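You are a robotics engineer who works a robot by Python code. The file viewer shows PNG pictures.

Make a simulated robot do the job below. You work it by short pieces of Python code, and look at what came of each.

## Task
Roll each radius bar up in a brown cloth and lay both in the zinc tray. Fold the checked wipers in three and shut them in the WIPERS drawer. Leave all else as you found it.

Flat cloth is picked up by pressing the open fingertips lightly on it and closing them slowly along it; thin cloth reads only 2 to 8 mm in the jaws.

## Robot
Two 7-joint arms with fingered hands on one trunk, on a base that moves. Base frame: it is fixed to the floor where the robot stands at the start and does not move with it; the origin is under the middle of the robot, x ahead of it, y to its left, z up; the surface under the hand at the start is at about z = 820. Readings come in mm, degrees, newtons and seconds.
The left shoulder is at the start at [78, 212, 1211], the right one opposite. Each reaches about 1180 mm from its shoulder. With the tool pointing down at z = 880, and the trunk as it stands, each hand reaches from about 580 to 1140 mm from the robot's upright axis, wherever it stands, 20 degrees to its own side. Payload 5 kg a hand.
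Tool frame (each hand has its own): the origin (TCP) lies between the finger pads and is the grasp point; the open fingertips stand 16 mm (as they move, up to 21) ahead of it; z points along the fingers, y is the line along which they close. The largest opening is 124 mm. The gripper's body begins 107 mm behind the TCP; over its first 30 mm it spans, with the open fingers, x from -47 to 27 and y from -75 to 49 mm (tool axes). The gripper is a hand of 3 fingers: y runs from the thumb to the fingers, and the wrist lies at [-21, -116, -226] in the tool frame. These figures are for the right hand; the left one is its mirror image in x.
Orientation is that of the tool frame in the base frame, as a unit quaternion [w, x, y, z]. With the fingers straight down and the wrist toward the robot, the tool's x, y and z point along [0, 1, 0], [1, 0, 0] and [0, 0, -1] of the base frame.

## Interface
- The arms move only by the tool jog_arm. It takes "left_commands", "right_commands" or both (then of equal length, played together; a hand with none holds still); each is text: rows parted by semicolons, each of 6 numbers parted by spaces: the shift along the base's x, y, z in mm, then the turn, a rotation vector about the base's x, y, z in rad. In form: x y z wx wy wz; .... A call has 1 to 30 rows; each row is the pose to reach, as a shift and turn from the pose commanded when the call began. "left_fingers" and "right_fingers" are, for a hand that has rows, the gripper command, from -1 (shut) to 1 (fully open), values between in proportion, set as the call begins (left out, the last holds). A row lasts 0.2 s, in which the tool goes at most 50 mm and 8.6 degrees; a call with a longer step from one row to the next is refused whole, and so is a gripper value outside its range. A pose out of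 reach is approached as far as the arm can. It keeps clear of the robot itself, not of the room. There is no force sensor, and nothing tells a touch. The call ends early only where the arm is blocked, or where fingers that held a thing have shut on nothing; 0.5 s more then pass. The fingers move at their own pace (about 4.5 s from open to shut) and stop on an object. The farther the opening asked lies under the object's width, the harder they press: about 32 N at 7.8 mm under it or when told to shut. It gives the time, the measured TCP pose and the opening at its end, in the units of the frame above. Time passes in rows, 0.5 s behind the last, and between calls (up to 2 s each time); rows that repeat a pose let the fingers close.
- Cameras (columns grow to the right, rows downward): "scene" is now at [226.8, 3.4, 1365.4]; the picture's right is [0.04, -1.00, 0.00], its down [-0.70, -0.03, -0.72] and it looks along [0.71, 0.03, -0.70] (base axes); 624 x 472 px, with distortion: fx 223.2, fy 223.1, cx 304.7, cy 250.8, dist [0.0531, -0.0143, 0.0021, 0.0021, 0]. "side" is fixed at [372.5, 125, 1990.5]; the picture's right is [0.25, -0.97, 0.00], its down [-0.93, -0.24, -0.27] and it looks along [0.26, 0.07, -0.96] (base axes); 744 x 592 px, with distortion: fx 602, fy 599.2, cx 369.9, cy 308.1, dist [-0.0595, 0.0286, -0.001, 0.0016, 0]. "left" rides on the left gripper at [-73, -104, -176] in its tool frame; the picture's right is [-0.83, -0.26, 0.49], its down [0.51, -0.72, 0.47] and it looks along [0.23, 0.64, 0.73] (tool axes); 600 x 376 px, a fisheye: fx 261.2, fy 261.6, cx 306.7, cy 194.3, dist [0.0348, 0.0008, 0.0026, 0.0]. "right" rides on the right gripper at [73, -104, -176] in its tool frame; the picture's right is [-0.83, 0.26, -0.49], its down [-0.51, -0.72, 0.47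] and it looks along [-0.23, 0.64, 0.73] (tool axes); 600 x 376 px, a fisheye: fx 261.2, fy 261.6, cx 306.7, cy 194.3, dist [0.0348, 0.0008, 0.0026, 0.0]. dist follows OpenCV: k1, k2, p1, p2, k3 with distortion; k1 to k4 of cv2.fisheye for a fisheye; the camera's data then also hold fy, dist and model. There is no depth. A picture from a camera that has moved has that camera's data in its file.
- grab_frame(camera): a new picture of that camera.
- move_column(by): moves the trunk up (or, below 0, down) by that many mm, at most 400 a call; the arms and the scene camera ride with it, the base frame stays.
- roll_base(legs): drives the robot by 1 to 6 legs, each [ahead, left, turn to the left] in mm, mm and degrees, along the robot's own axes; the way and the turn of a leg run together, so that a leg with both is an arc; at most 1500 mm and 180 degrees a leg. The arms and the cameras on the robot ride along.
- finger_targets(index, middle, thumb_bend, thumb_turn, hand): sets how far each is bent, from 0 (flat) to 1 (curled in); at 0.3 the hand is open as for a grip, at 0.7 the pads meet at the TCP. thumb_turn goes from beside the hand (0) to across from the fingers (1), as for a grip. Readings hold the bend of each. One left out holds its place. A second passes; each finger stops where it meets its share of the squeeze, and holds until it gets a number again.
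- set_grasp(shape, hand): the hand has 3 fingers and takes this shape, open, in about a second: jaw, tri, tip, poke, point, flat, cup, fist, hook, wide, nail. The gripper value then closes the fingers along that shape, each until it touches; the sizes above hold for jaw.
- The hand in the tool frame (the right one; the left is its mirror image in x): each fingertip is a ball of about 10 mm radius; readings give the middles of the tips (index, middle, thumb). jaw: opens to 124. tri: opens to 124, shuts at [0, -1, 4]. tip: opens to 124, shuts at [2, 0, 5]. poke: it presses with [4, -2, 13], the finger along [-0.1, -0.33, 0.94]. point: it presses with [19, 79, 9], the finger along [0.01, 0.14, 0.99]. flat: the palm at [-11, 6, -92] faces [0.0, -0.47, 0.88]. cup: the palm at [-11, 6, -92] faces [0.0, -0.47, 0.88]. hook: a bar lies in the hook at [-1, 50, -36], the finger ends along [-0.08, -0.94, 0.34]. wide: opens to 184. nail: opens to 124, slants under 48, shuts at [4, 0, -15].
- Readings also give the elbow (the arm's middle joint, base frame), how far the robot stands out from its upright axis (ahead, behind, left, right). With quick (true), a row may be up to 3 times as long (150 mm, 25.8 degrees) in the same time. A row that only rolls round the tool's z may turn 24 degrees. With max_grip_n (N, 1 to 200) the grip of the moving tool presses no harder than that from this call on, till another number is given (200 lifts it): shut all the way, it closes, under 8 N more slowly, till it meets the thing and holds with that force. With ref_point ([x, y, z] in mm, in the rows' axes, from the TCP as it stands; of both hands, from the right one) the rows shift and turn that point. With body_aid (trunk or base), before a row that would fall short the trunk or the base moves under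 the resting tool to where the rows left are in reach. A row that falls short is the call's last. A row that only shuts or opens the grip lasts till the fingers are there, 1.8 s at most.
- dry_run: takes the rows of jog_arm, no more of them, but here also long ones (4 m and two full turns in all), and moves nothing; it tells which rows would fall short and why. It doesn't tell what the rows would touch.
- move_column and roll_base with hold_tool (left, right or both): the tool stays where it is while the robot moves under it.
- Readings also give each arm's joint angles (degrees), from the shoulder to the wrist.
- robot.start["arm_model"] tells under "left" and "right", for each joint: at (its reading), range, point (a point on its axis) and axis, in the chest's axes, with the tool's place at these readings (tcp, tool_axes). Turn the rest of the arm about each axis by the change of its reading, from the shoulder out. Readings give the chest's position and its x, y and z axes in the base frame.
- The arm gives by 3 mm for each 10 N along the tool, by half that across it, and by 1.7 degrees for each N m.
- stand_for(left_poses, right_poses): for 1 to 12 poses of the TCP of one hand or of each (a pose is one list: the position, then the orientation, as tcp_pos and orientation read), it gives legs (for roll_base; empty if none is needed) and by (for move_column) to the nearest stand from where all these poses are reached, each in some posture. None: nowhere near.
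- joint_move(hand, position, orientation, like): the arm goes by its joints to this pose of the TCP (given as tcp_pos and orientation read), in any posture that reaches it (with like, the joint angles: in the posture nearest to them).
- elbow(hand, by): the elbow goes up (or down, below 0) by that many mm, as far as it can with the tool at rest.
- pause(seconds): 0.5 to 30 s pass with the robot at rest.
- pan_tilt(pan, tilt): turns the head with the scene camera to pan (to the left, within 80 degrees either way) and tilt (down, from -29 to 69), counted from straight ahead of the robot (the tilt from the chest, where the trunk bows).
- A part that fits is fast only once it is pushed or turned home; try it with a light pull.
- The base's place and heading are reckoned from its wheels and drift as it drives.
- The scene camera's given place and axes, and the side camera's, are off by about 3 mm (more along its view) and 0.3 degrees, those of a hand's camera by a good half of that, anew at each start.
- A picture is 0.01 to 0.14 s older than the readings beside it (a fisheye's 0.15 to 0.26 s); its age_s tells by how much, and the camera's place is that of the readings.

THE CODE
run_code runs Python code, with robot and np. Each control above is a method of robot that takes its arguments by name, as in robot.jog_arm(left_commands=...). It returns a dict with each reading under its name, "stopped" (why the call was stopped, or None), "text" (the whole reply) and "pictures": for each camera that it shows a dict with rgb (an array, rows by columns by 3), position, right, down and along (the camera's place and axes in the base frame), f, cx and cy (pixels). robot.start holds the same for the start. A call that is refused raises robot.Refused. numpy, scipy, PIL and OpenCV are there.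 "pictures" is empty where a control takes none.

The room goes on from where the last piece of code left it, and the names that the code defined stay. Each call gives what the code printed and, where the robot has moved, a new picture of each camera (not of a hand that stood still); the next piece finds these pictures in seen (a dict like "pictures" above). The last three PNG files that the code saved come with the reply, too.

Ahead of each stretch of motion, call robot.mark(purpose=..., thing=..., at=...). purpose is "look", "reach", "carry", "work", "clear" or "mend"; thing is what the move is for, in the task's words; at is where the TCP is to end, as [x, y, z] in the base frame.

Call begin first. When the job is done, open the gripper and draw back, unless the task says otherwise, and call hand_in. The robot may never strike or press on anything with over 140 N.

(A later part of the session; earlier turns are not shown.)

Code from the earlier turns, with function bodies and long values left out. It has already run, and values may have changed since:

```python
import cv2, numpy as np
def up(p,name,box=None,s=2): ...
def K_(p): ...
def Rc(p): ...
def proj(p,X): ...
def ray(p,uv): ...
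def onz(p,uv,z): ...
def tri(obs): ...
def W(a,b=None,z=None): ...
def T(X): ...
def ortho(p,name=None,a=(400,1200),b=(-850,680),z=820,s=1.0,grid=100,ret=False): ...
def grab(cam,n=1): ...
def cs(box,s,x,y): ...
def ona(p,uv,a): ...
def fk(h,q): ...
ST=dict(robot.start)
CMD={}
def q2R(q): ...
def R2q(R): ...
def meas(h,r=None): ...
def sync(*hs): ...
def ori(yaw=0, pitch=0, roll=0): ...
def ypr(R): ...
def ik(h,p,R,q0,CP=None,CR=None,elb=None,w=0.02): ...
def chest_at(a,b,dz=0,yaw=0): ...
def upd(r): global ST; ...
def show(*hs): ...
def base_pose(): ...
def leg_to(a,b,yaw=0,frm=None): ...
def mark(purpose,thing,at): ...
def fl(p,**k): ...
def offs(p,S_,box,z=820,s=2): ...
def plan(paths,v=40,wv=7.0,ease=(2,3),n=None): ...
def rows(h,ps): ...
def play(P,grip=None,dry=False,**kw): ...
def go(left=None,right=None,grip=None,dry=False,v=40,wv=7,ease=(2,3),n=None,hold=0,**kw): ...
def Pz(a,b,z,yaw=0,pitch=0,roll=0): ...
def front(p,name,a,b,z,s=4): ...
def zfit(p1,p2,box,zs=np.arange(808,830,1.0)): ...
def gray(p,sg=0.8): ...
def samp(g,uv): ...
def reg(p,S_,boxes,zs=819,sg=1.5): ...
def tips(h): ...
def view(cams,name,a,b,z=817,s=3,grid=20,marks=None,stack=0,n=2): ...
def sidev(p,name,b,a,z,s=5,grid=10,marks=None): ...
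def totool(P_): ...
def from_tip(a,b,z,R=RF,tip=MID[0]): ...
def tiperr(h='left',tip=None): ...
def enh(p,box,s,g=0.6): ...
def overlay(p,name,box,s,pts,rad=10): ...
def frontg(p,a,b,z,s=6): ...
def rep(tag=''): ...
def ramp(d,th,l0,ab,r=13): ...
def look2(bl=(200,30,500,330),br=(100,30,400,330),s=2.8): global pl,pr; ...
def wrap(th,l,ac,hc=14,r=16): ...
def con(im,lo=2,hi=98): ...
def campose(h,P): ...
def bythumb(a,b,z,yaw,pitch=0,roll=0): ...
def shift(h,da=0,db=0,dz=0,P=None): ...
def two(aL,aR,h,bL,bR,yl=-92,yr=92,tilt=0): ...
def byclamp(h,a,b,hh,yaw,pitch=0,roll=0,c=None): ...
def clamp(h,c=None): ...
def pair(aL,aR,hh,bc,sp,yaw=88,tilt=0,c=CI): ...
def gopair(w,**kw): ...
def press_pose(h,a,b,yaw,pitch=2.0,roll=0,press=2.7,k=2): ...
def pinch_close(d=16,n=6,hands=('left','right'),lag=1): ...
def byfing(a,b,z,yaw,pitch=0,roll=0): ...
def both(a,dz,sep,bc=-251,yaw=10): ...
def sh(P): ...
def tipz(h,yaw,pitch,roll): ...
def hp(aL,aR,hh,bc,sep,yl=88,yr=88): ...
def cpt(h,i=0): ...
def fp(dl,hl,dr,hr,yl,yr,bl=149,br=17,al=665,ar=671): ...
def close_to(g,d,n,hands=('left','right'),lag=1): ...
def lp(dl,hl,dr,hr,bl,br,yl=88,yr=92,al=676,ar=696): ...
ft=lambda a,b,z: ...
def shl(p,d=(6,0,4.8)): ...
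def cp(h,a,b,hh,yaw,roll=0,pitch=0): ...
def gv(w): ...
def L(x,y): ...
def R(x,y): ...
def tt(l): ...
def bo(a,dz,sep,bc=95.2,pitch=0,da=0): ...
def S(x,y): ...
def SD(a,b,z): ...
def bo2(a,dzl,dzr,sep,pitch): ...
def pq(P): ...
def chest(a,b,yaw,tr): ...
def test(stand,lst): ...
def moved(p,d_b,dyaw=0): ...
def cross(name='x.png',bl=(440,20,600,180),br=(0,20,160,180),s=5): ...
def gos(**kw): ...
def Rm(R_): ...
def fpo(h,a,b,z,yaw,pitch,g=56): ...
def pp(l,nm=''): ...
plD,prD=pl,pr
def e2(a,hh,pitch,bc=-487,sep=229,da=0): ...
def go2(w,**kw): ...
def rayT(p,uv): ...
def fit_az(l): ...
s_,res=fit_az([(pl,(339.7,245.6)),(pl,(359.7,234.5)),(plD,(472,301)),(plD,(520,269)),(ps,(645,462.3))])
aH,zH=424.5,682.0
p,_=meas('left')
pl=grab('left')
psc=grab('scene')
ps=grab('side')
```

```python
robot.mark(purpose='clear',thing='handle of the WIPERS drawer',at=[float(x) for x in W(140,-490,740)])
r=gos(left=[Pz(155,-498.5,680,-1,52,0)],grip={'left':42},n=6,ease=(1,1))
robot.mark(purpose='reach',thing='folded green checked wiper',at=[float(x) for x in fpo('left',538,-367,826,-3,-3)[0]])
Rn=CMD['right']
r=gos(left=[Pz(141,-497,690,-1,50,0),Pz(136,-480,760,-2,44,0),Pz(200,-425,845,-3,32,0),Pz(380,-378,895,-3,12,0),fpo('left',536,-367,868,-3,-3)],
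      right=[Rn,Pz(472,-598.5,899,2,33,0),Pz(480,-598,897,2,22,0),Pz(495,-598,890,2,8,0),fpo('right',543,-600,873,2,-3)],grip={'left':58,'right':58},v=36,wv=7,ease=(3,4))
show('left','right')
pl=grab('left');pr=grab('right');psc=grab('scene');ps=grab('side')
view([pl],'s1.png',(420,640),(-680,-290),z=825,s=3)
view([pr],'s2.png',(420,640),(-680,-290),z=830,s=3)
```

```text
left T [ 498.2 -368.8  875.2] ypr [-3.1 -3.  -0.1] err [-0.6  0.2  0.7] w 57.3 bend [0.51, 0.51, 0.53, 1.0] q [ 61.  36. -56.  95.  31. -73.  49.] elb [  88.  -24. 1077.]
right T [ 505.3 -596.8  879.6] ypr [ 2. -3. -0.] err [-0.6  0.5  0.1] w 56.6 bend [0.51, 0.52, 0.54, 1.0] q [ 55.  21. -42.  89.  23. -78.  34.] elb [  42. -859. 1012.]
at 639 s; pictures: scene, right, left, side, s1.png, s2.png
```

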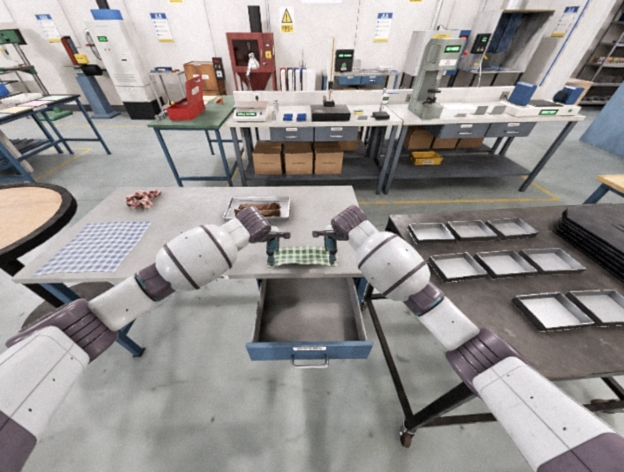

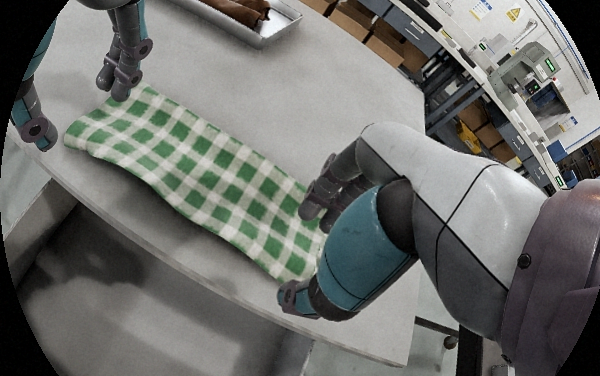

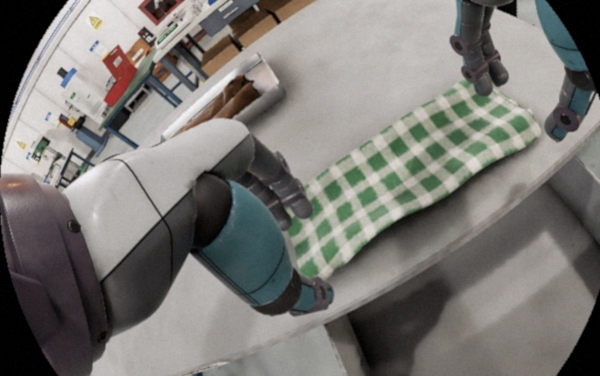

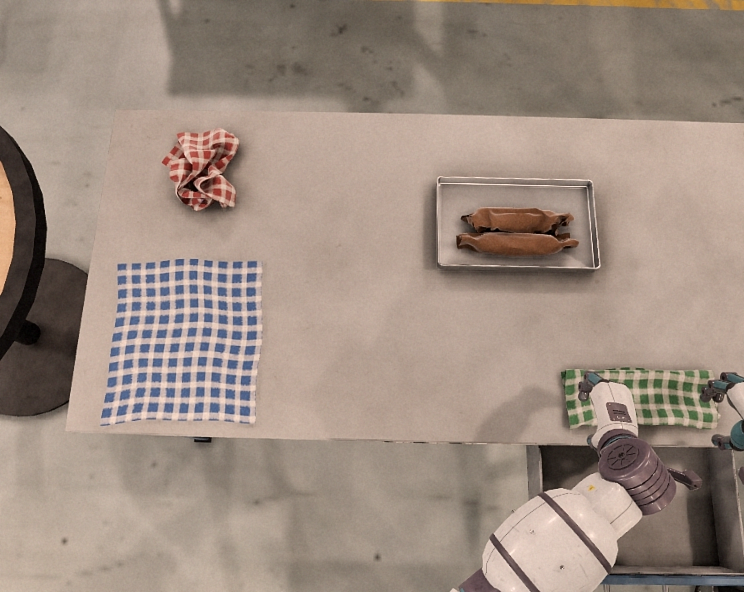

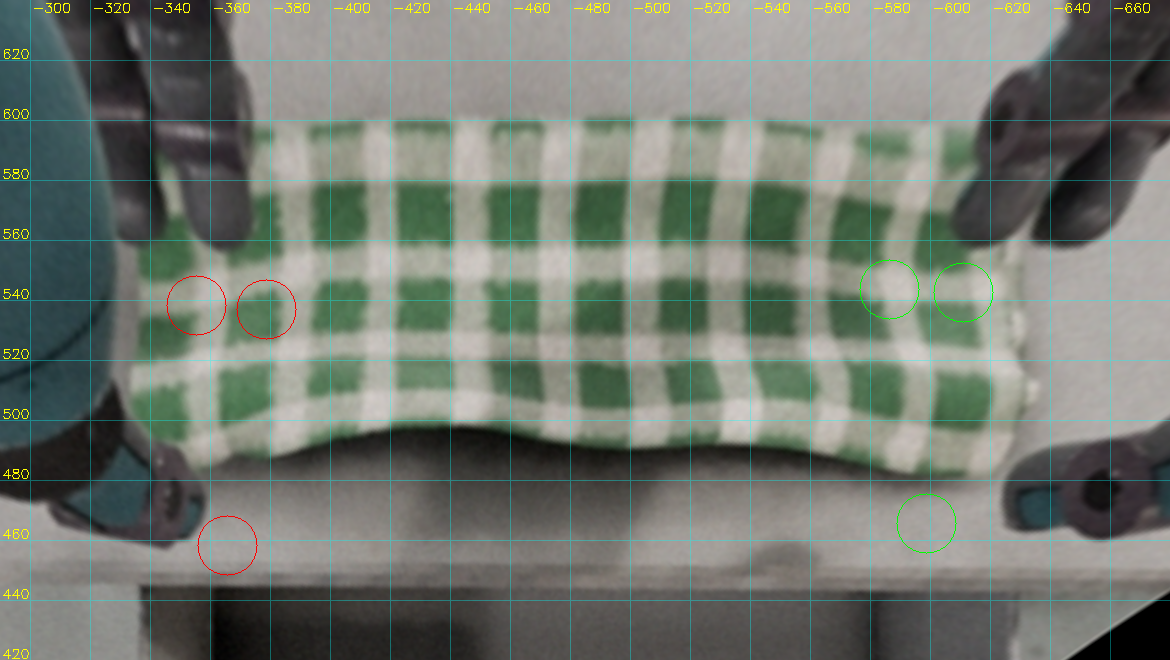

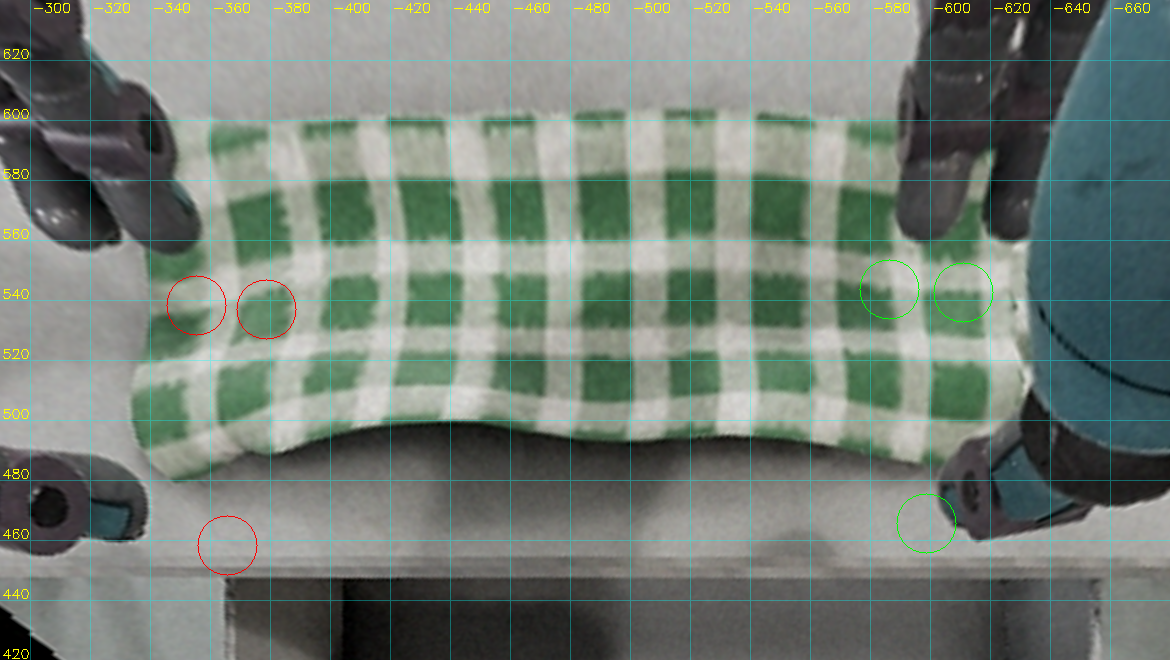

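```python
def slide(aL,bL,aR,bR,bL2,bR2,zl,zr,zl2,zr2,E=454.5,yl=-3,yr=2):
    # press, slide to the table edge (E), tilt so the thumbs pass under the overhang
    gos(left=[fpo('left',aL,bL,zl+12,yl,-3),fpo('left',aL,bL,zl,yl,-3)],right=[fpo('right',aR,bR,zr+12,yr,-3),fpo('right',aR,bR,zr,yr,-3)],v=16,ease=(2,3))
    show('left','right')
    mark_(fpo('left',E+14,bL2,zl,yl,48,24)[0],'work')
    l=[];rr=[]
    if max(aL,aR)>E+62:
        l.append(fpo('left',min(aL,E+57),bL2,zl,yl,-3)); rr.append(fpo('right',min(aR,E+57),bR2,zr,yr,-3))
    a0l,a0r=min(aL,E+57),min(aR,E+57)
    for t in (0.25,0.5,0.75,1):
        l.append(fpo('left',a0l+(E+35-a0l)*t,bL2,zl,yl,-3+29*t)); rr.append(fpo('right',a0r+(E+35-a0r)*t,bR2,zr+(zr2-zr)*t*.5,yr,-3+29*t))
    gos(left=l,right=rr,v=13,wv=5,ease=(2,1))
    l=[];rr=[]
    for i,t in enumerate(np.linspace(0,1,7)[1:]):
        g=56-32*t
        l.append(fpo('left',E+35-21*t,bL2,zl+(zl2-zl)*t,yl,26+22*t,g)); rr.append(fpo('right',E+35-21*t,bR2,(zr+zr2)/2+(zr2-zr)*t*.5,yr,26+22*t,g))
    gos(left=l,right=rr,grip={'left':25,'right':25},n=6,ease=(1,1))
    show('left','right')
    for h in ('left','right'): print([T(t).round(1) for t in np.array(tips(h))])
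THING='folded green checked wiper'
def mark_(p,purpose,thing=None): robot.mark(purpose=purpose,thing=thing or THING,at=[float(x) for x in p])
slide(538,-368,543,-598,-374,-604,824.5,830,824.3,827.5)
pl=grab('left');pr=grab('right');psc=grab('scene');ps=grab('side')
cross(); look2((230,100,480,350),(120,100,370,350),3.2)
view([ps],'s.png',(380,620),(-700,-280),z=825,s=2.6)
```

```text
left T [ 500.8 -369.9  833.7] ypr [-3.1 -2.6  0.1] err [-0.   0.1  2.7] w 57.6 bend [0.51, 0.52, 0.53, 1.0] q [ 59.  35. -57.  92.  29. -69.  49.] elb [  82.  -32. 1065.]
right T [ 506.2 -595.1  839.1] ypr [ 2.  -2.6  0. ] err [0.3 0.2 2.6] w 56.6 bend [0.51, 0.52, 0.54, 1.0] q [ 53.  21. -43.  86.  21. -74.  34.] elb [  32. -852. 1001.]
left T [ 450.5 -377.6  813.2] ypr [-3.1 47.9  0.2] err [-0.1 -0.5  1.7] w 28.5 bend [0.6, 0.61, 0.62, 1.0] q [ 32.  36. -52. 100. -54. -48.  95.] elb [-80. -15. 962.]
right T [ 450.6 -600.3  816.3] ypr [ 2.2 48.2  0.1] err [-0.1  0.4  1.6] w 27.8 bend [0.62, 0.61, 0.63, 1.0] q [ 20.  17. -28.  98. -53. -25.  70.] elb [-197. -814.  885.]
[array([ 470.5, -387.4,  828.3]), array([ 470.2, -362.5,  827.4]), array([ 438.1, -377.3,  794.9])]
[array([ 469.1, -590.2,  830.8]), array([ 470.6, -615. ,  830.8]), array([ 441.2, -599.2,  802.7])]
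at 645 s; pictures: scene, right, left, side, x.png, h.png, s.png
```

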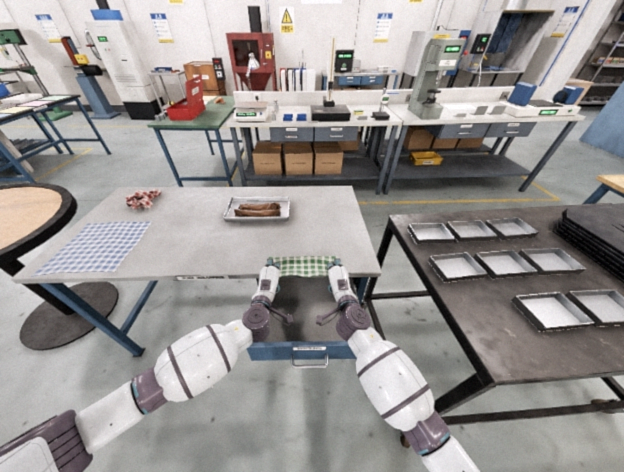

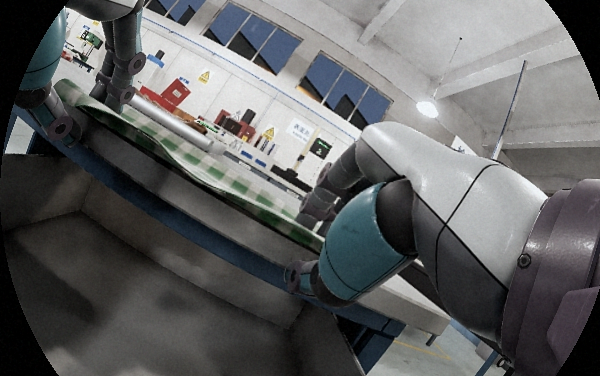

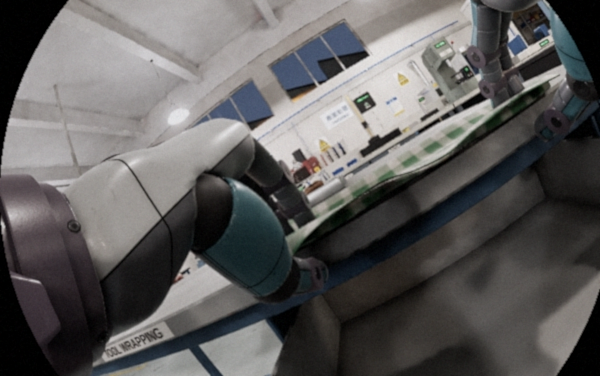

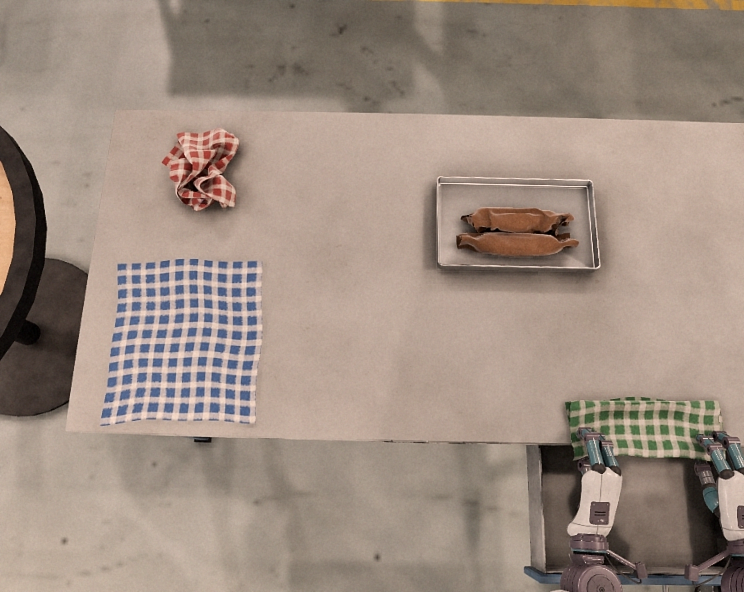

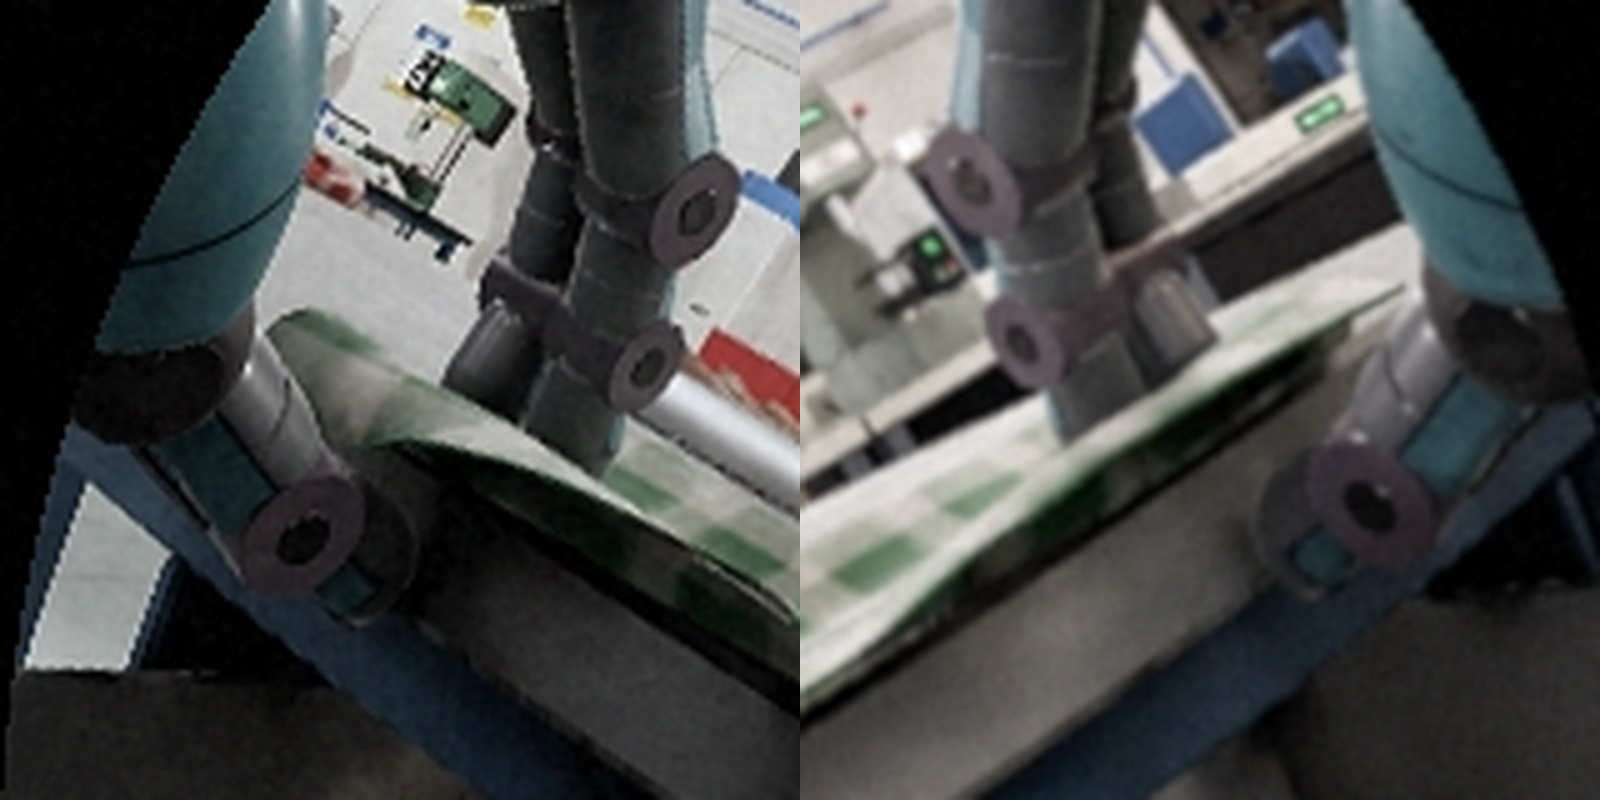

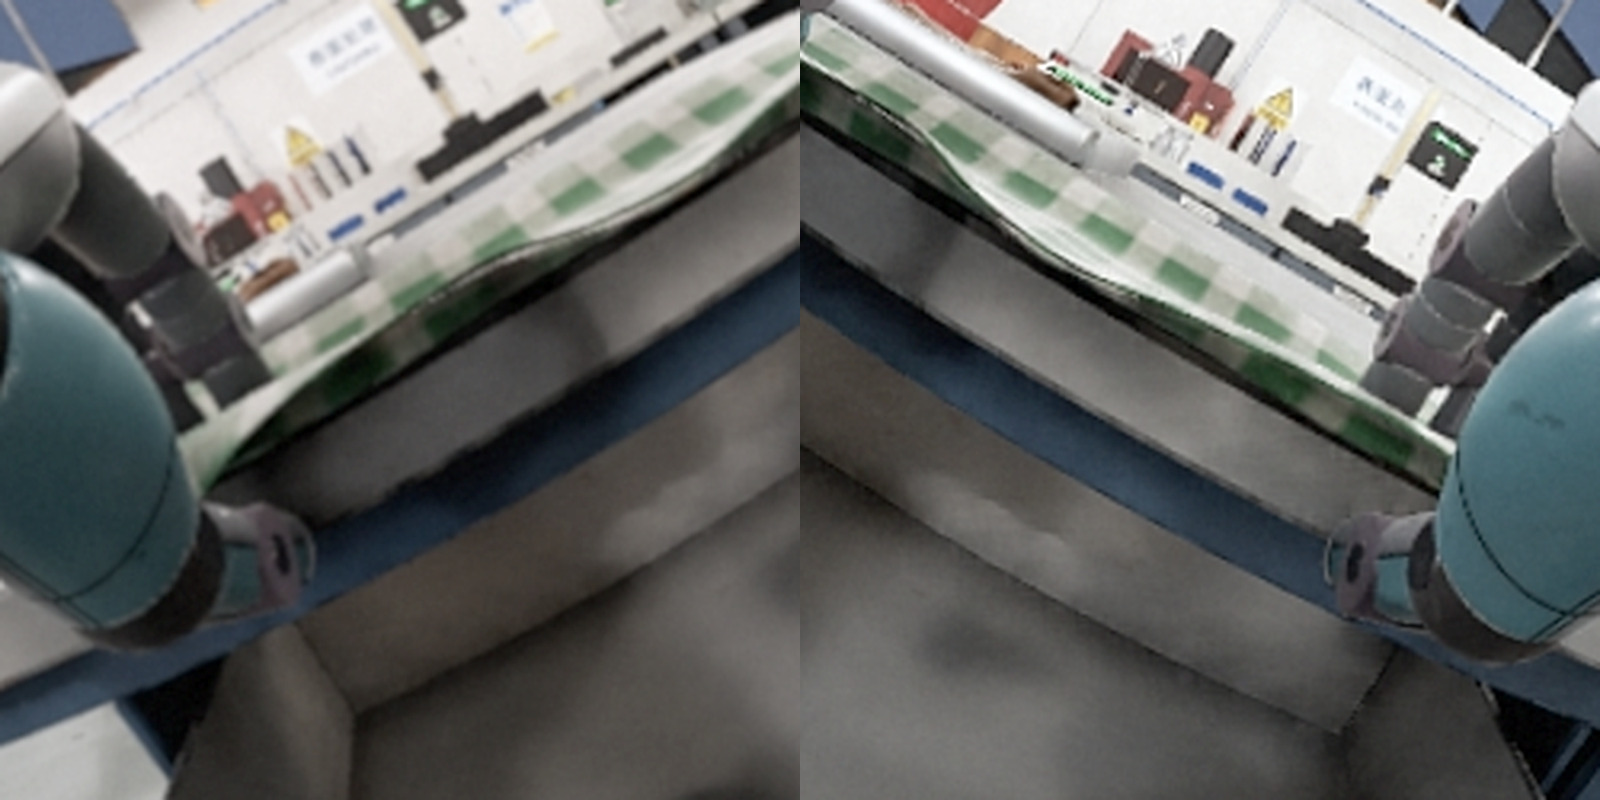

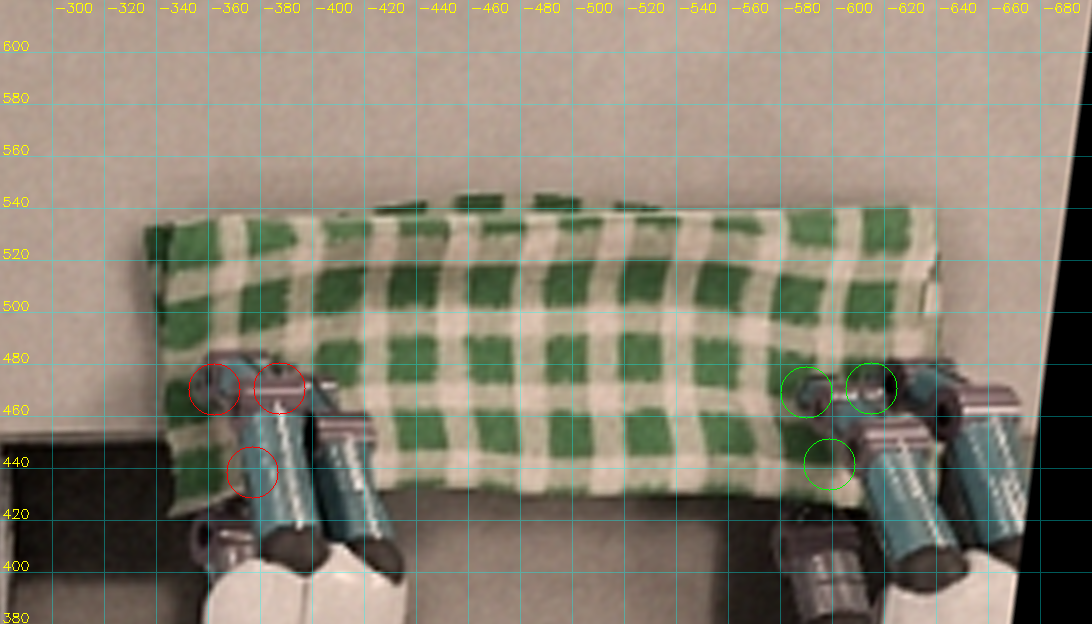

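```python
bl,br=-374,-604
zl2,zr2=824.6,828
def two(a,dz,g=25): return fpo('left',a,bl,zl2+dz,-3,48,g),fpo('right',a,br,zr2+dz,2,48,g)
r=go2([two(462,0),two(457,0)],n=3,ease=(1,1))
r=go2([two(459,13),two(468,13),two(469.5,0)],n=5,ease=(1,1))
show('left','right')
pl=grab('left');pr=grab('right');ps=grab('side')
cross()
view([ps],'s.png',(380,620),(-700,-280),z=825,s=2.6)
```

```text
left T [ 450.5 -376.5  813.2] ypr [-3.  48.   0.3] err [-0.9  0.6  1.7] w 25.3 bend [0.62, 0.61, 0.62, 1.0] q [ 32.  36. -52. 100. -55. -48.  95.] elb [-79. -15. 962.]
right T [ 451.2 -600.4  817. ] ypr [ 2.2 48.5  0. ] err [-0.2  0.2  2.1] w 26.9 bend [0.62, 0.61, 0.62, 1.0] q [ 20.  17. -29.  98. -53. -25.  71.] elb [-196. -814.  885.]
at 648 s; pictures: scene, side, x.png, s.png
```

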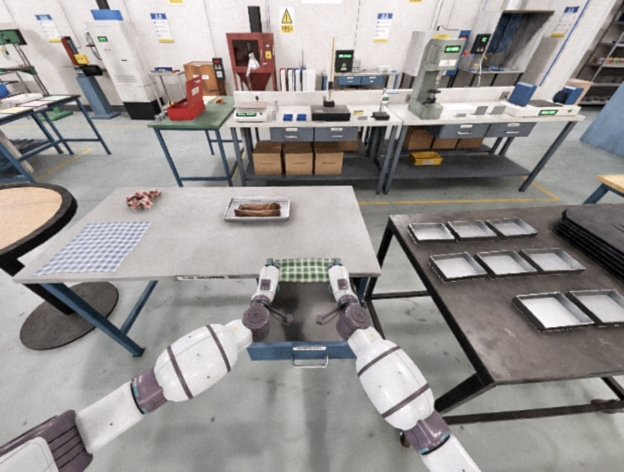

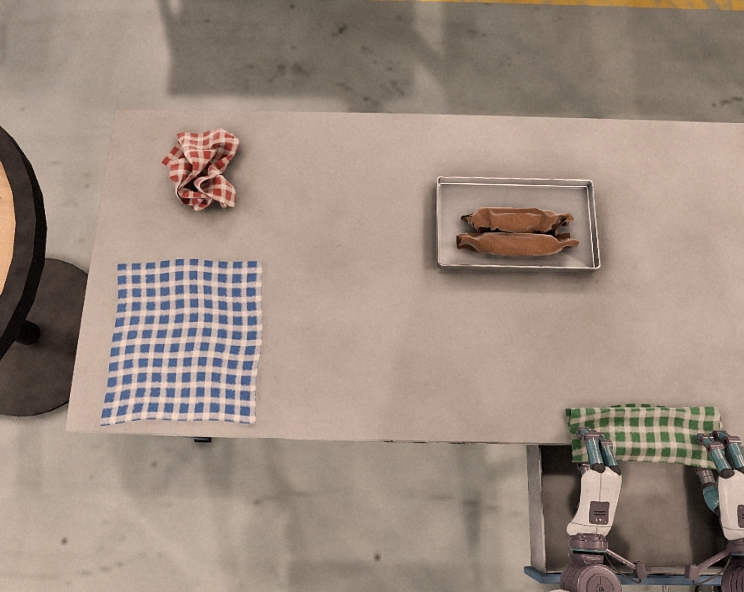

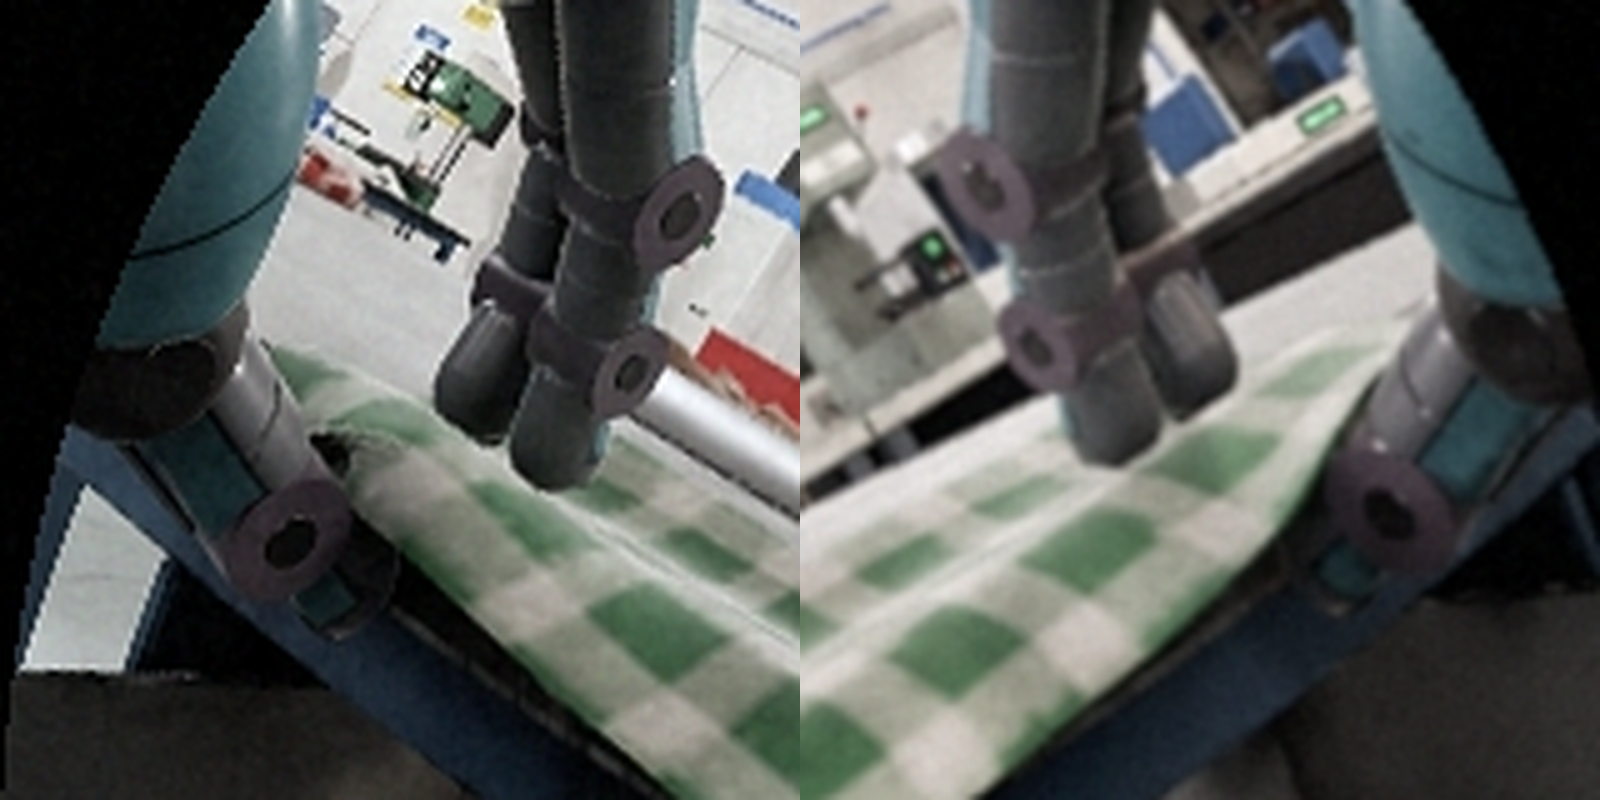

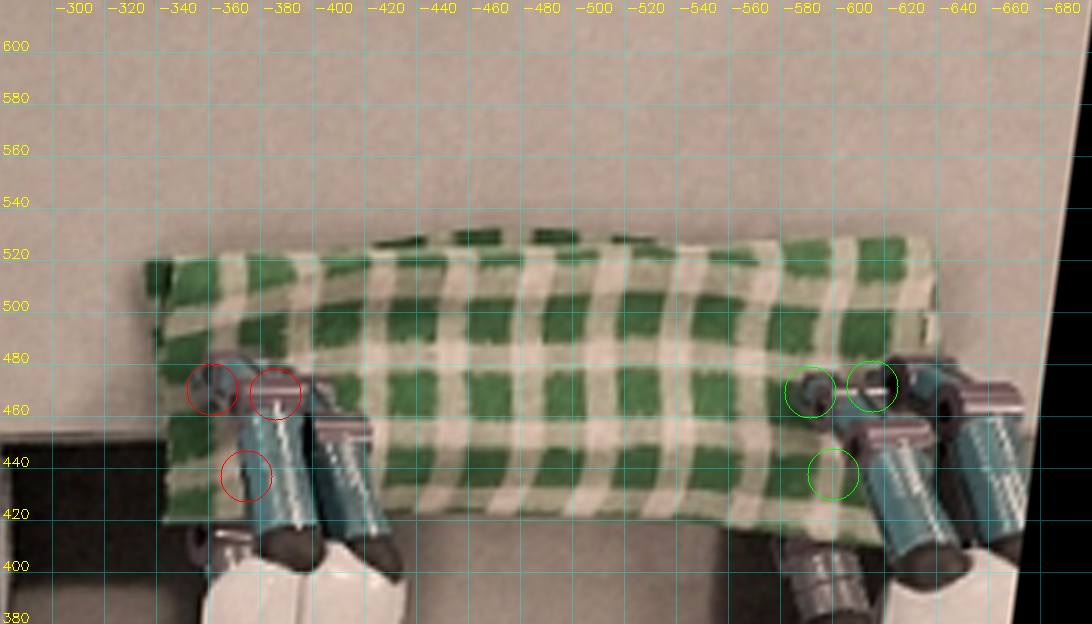

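```python
mark_(W(441,-377,822),'reach')
r=gos(left=[Pz(446,-377,816,-3,48,0),Pz(442,-377,822,-3,48,0)],right=[Pz(446.5,-600.5,819,2,48,0),Pz(442.5,-600.5,825,2,48,0)],grip={'left':-1,'right':-1},n=5,ease=(1,1),hold=2)
mark_(W(420,-385,860),'carry')
r=gos(left=[Pz(432,-380,850,-3,44,0)],right=[Pz(433,-603.5,854,2,44,0)],v=12,ease=(2,2))
show('left','right')
pl=grab('left');pr=grab('right');ps=grab('side')
cross(); look2((230,60,560,370),(40,60,370,370),2.4)
```

```text
left T [ 431.6 -380.1  850.3] ypr [-3.3 44.3 -0. ] err [-0.4 -0.1  0.3] w 2.2 bend [0.66, 0.68, 0.7, 1.0] q [ 32.  39. -52. 108. -44. -52.  86.] elb [-75.   4. 977.]
right T [ 432.9 -602.6  853.4] ypr [ 2.2 44.3 -0.1] err [-0.1  0.9 -0.6] w 4.2 bend [0.66, 0.67, 0.7, 1.0] q [ 23.  24. -34. 106. -38. -35.  62.] elb [-183. -865.  904.]
at 651 s; pictures: scene, right, left, side, x.png, h.png
```

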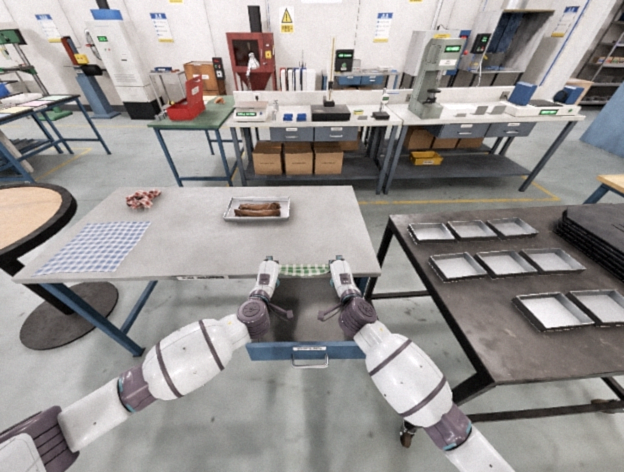

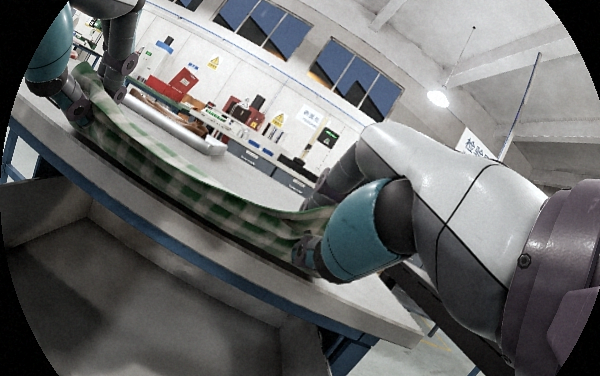

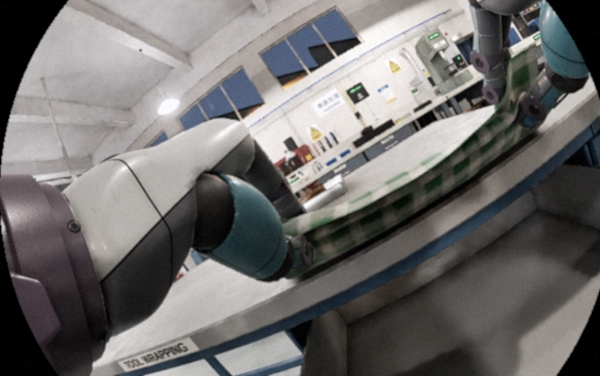

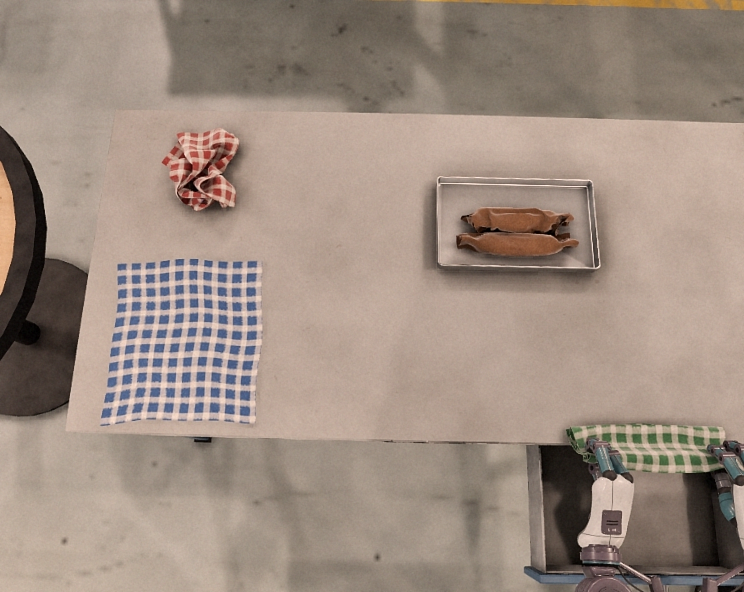

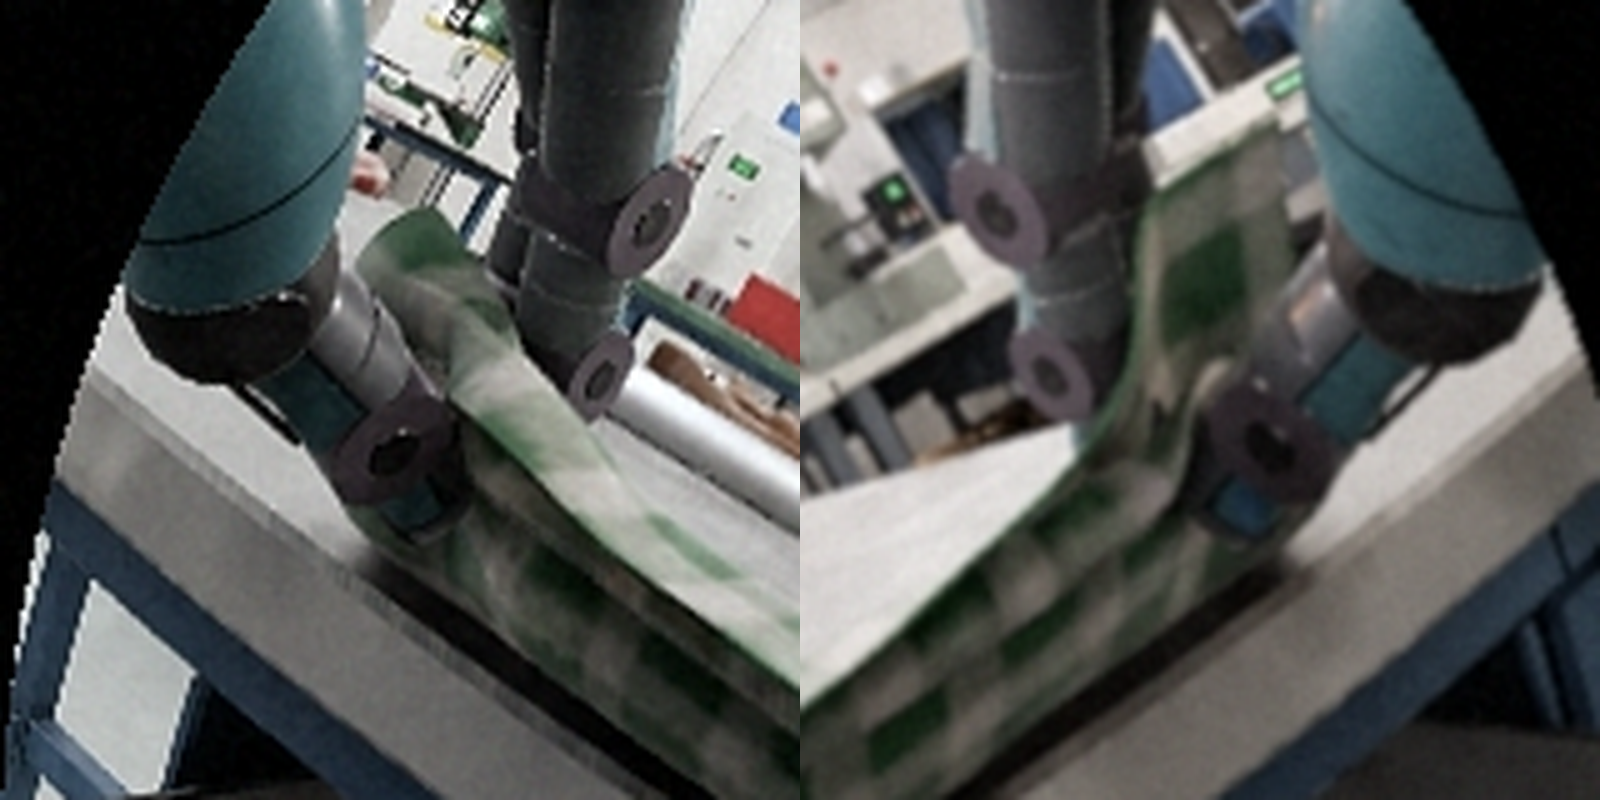

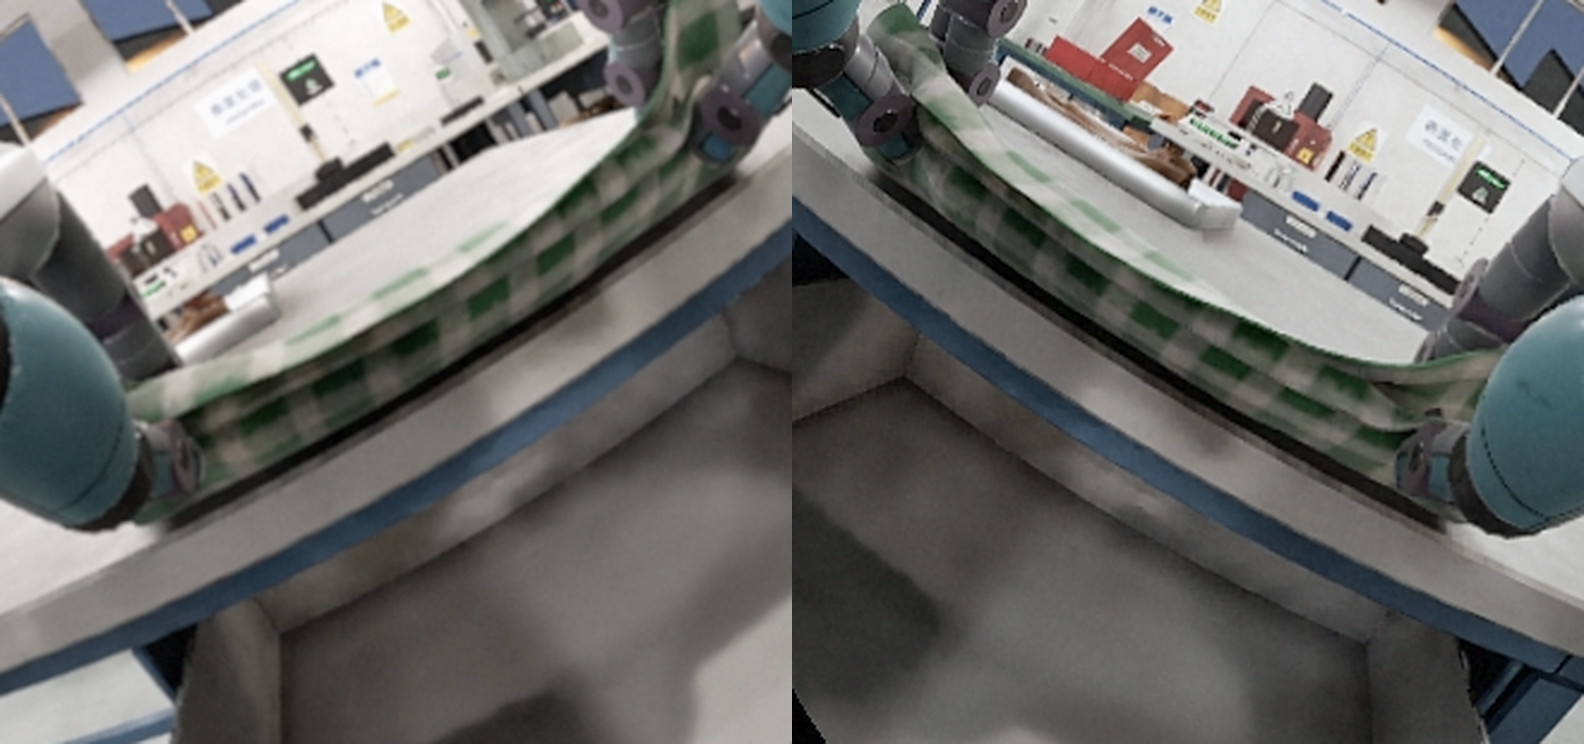

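```python
pp([(pl,(347.5,324.6)),(pr,(86,217.5))],'back-left floor')
pp([(pl,(537,210)),(pr,(281.7,327.5))],'back-right floor')
psc=grab('scene')
a=up(psc,'c.png',(230,250,400,380),7)
def e3(a,z,pitch,bc=-502,sep=223.5):
    return Pz(a-0.5,bc+sep/2,z-2,-3,pitch,0), Pz(a+0.5,bc-sep/2,z+2,2,pitch,0)
w=[e3(395,858,36,-497),e3(372,800,28),e3(395,740,22),e3(385,700,20),e3(365,676,20)]
r_=go(left=[x[0] for x in w],right=[x[1] for x in w],dry=True)
CP,CR=chest(*base_pose(),120)
for k,h in enumerate(('left','right')):
    q=np.array(ST[h+'_joint angles'])
    for P in w:
        q,e,pts=ik(h,P[k][0],P[k][1],q,CP,CR); print(h,q.round(0),round(float(e),1),T(pts[3]).round(0),T(pts[5]).round(0))
```

```text
back-left floor [ 623.1 -304.8  636.1] [[-0.4, -0.7], [-0.4, 0.8]]
back-right floor [ 629.3 -713.1  634.1] [[-2.1, -3.4], [-1.9, 3.5]]
DRY 9 every row is in reach
left fingertips at the last pose, as now bent (base frame): [[459.0, -299.0, 675.0], [455.0, -280.0, 677.0], [441.0, -294.0, 672.0]]
right fingertips at the last pose, as now bent (base frame): [[508.0, -503.0, 679.0], [514.0, -526.0, 681.0], [492.0, -515.0, 674.0]]
left [ 33.  41. -54. 116. -31. -59.  78.] 0.0 [-71.  19. 991.] [ 170. -352.  970.]
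left [ 33.  41. -55. 113. -25. -60.  76.] 0.0 [-74.  13. 984.] [ 165. -358.  943.]
left [ 35.  38. -57. 104. -19. -56.  75.] 0.0 [-56.  -8. 977.] [ 204. -359.  904.]
left [ 34.  37. -57. 100. -20. -54.  76.] 0.0 [-62. -16. 968.] [ 200. -359.  870.]
left [ 32.  36. -58. 100. -23. -53.  78.] 0.0 [-78. -18. 961.] [ 180. -359.  846.]
right [ 24.  29. -37. 113. -25. -46.  56.] 0.0 [-180. -904.  922.] [ 170. -638.  974.]
right [ 23.  30. -39. 111. -19. -49.  54.] 0.0 [-185. -912.  925.] [ 165. -642.  947.]
right [ 27.  28. -41. 102. -14. -47.  52.] 0.0 [-157. -898.  923.] [ 205. -642.  908.]
right [ 26.  27. -41.  98. -15. -45.  53.] 0.0 [-163. -891.  918.] [ 200. -642.  874.]
right [ 23.  27. -41.  98. -18. -43.  55.] 0.0 [-183. -887.  913.] [ 180. -642.  850.]
at 651 s; pictures: scene, side, c.png
```

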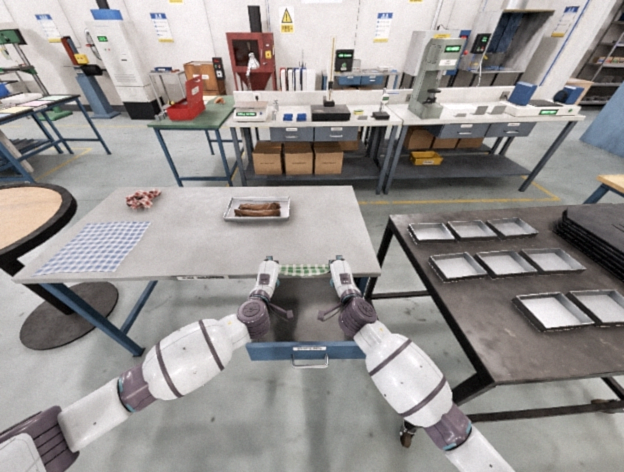

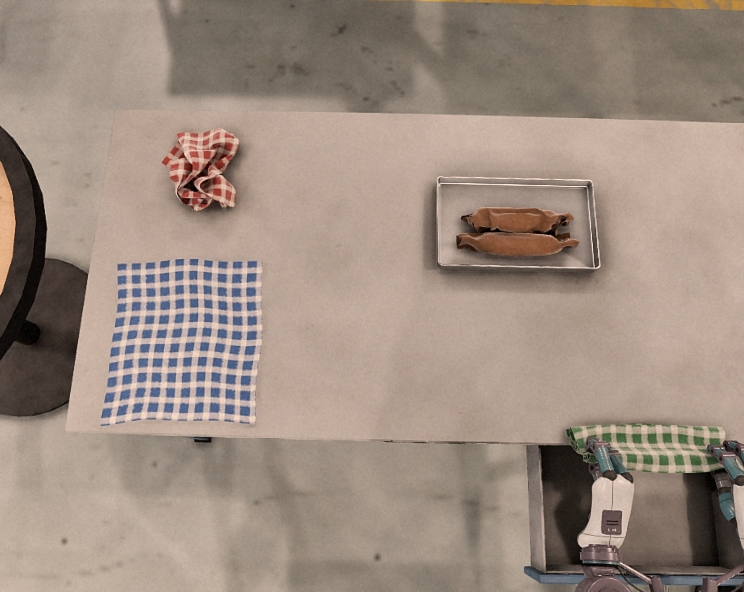

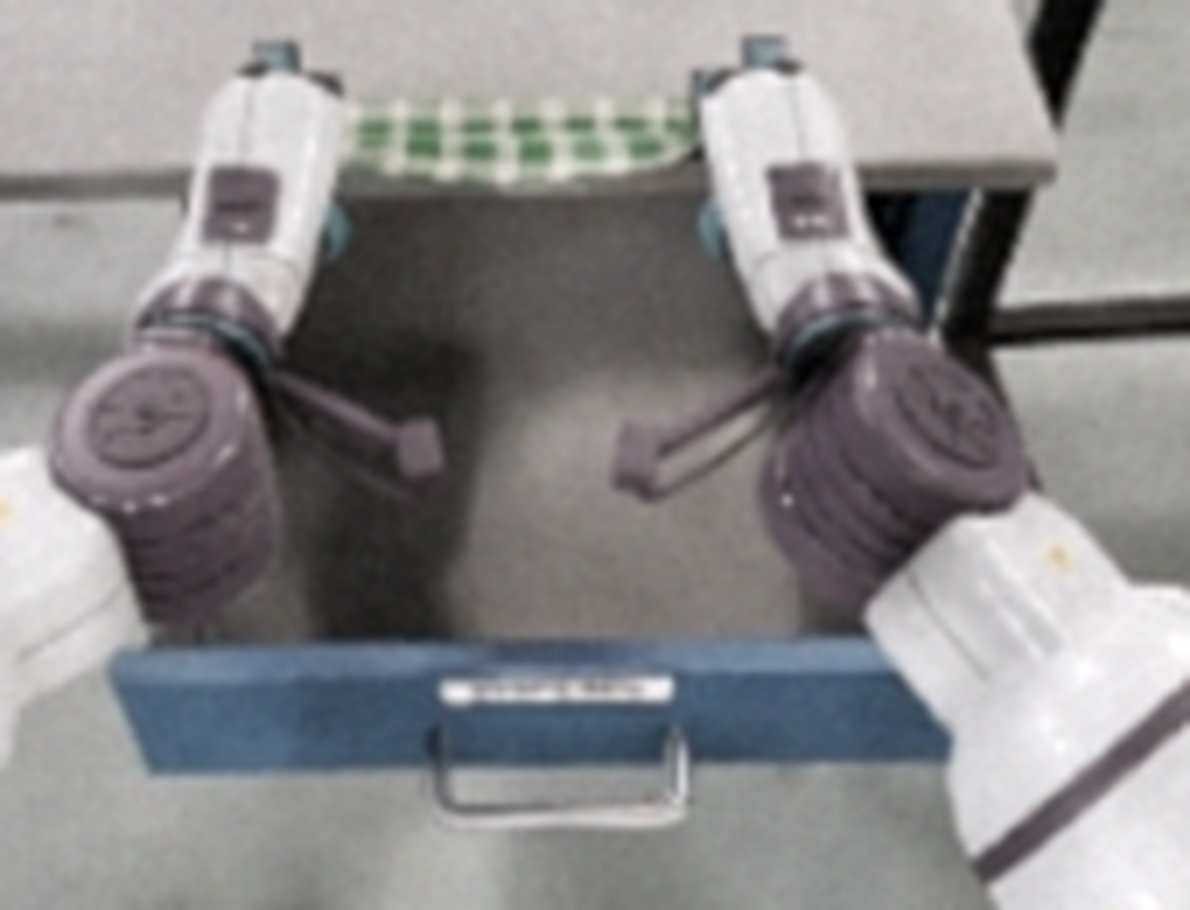

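```python
import inspect
print(base_pose())
show()
```

```text
(np.float64(-279.49997646983286), np.float64(-474.48726342586156), -3.9000000000000004)
left T [ 431.6 -380.1  850.3] ypr [-3.3 44.3 -0. ] err [-0.4 -0.1  0.3] w 2.2 bend [0.66, 0.68, 0.7, 1.0] q [ 32.  39. -52. 108. -44. -52.  86.] elb [-75.   4. 977.]
right T [ 432.9 -602.6  853.4] ypr [ 2.2 44.3 -0.1] err [-0.1  0.9 -0.6] w 4.2 bend [0.66, 0.67, 0.7, 1.0] q [ 23.  24. -34. 106. -38. -35.  62.] elb [-183. -865.  904.]
at 651 s; pictures: none, as the robot has not moved
```

```python
ps=grab('side',2); pc=grab('scene',2)
up(ps,'s.png',(0,0,744,592),1.6)
up(pc,'c.png',(0,0,624,472),1.8)
look2((0,0,600,376),(0,0,600,376),1.4)
```

```text
at 651 s; pictures: s.png, c.png, h.png
```

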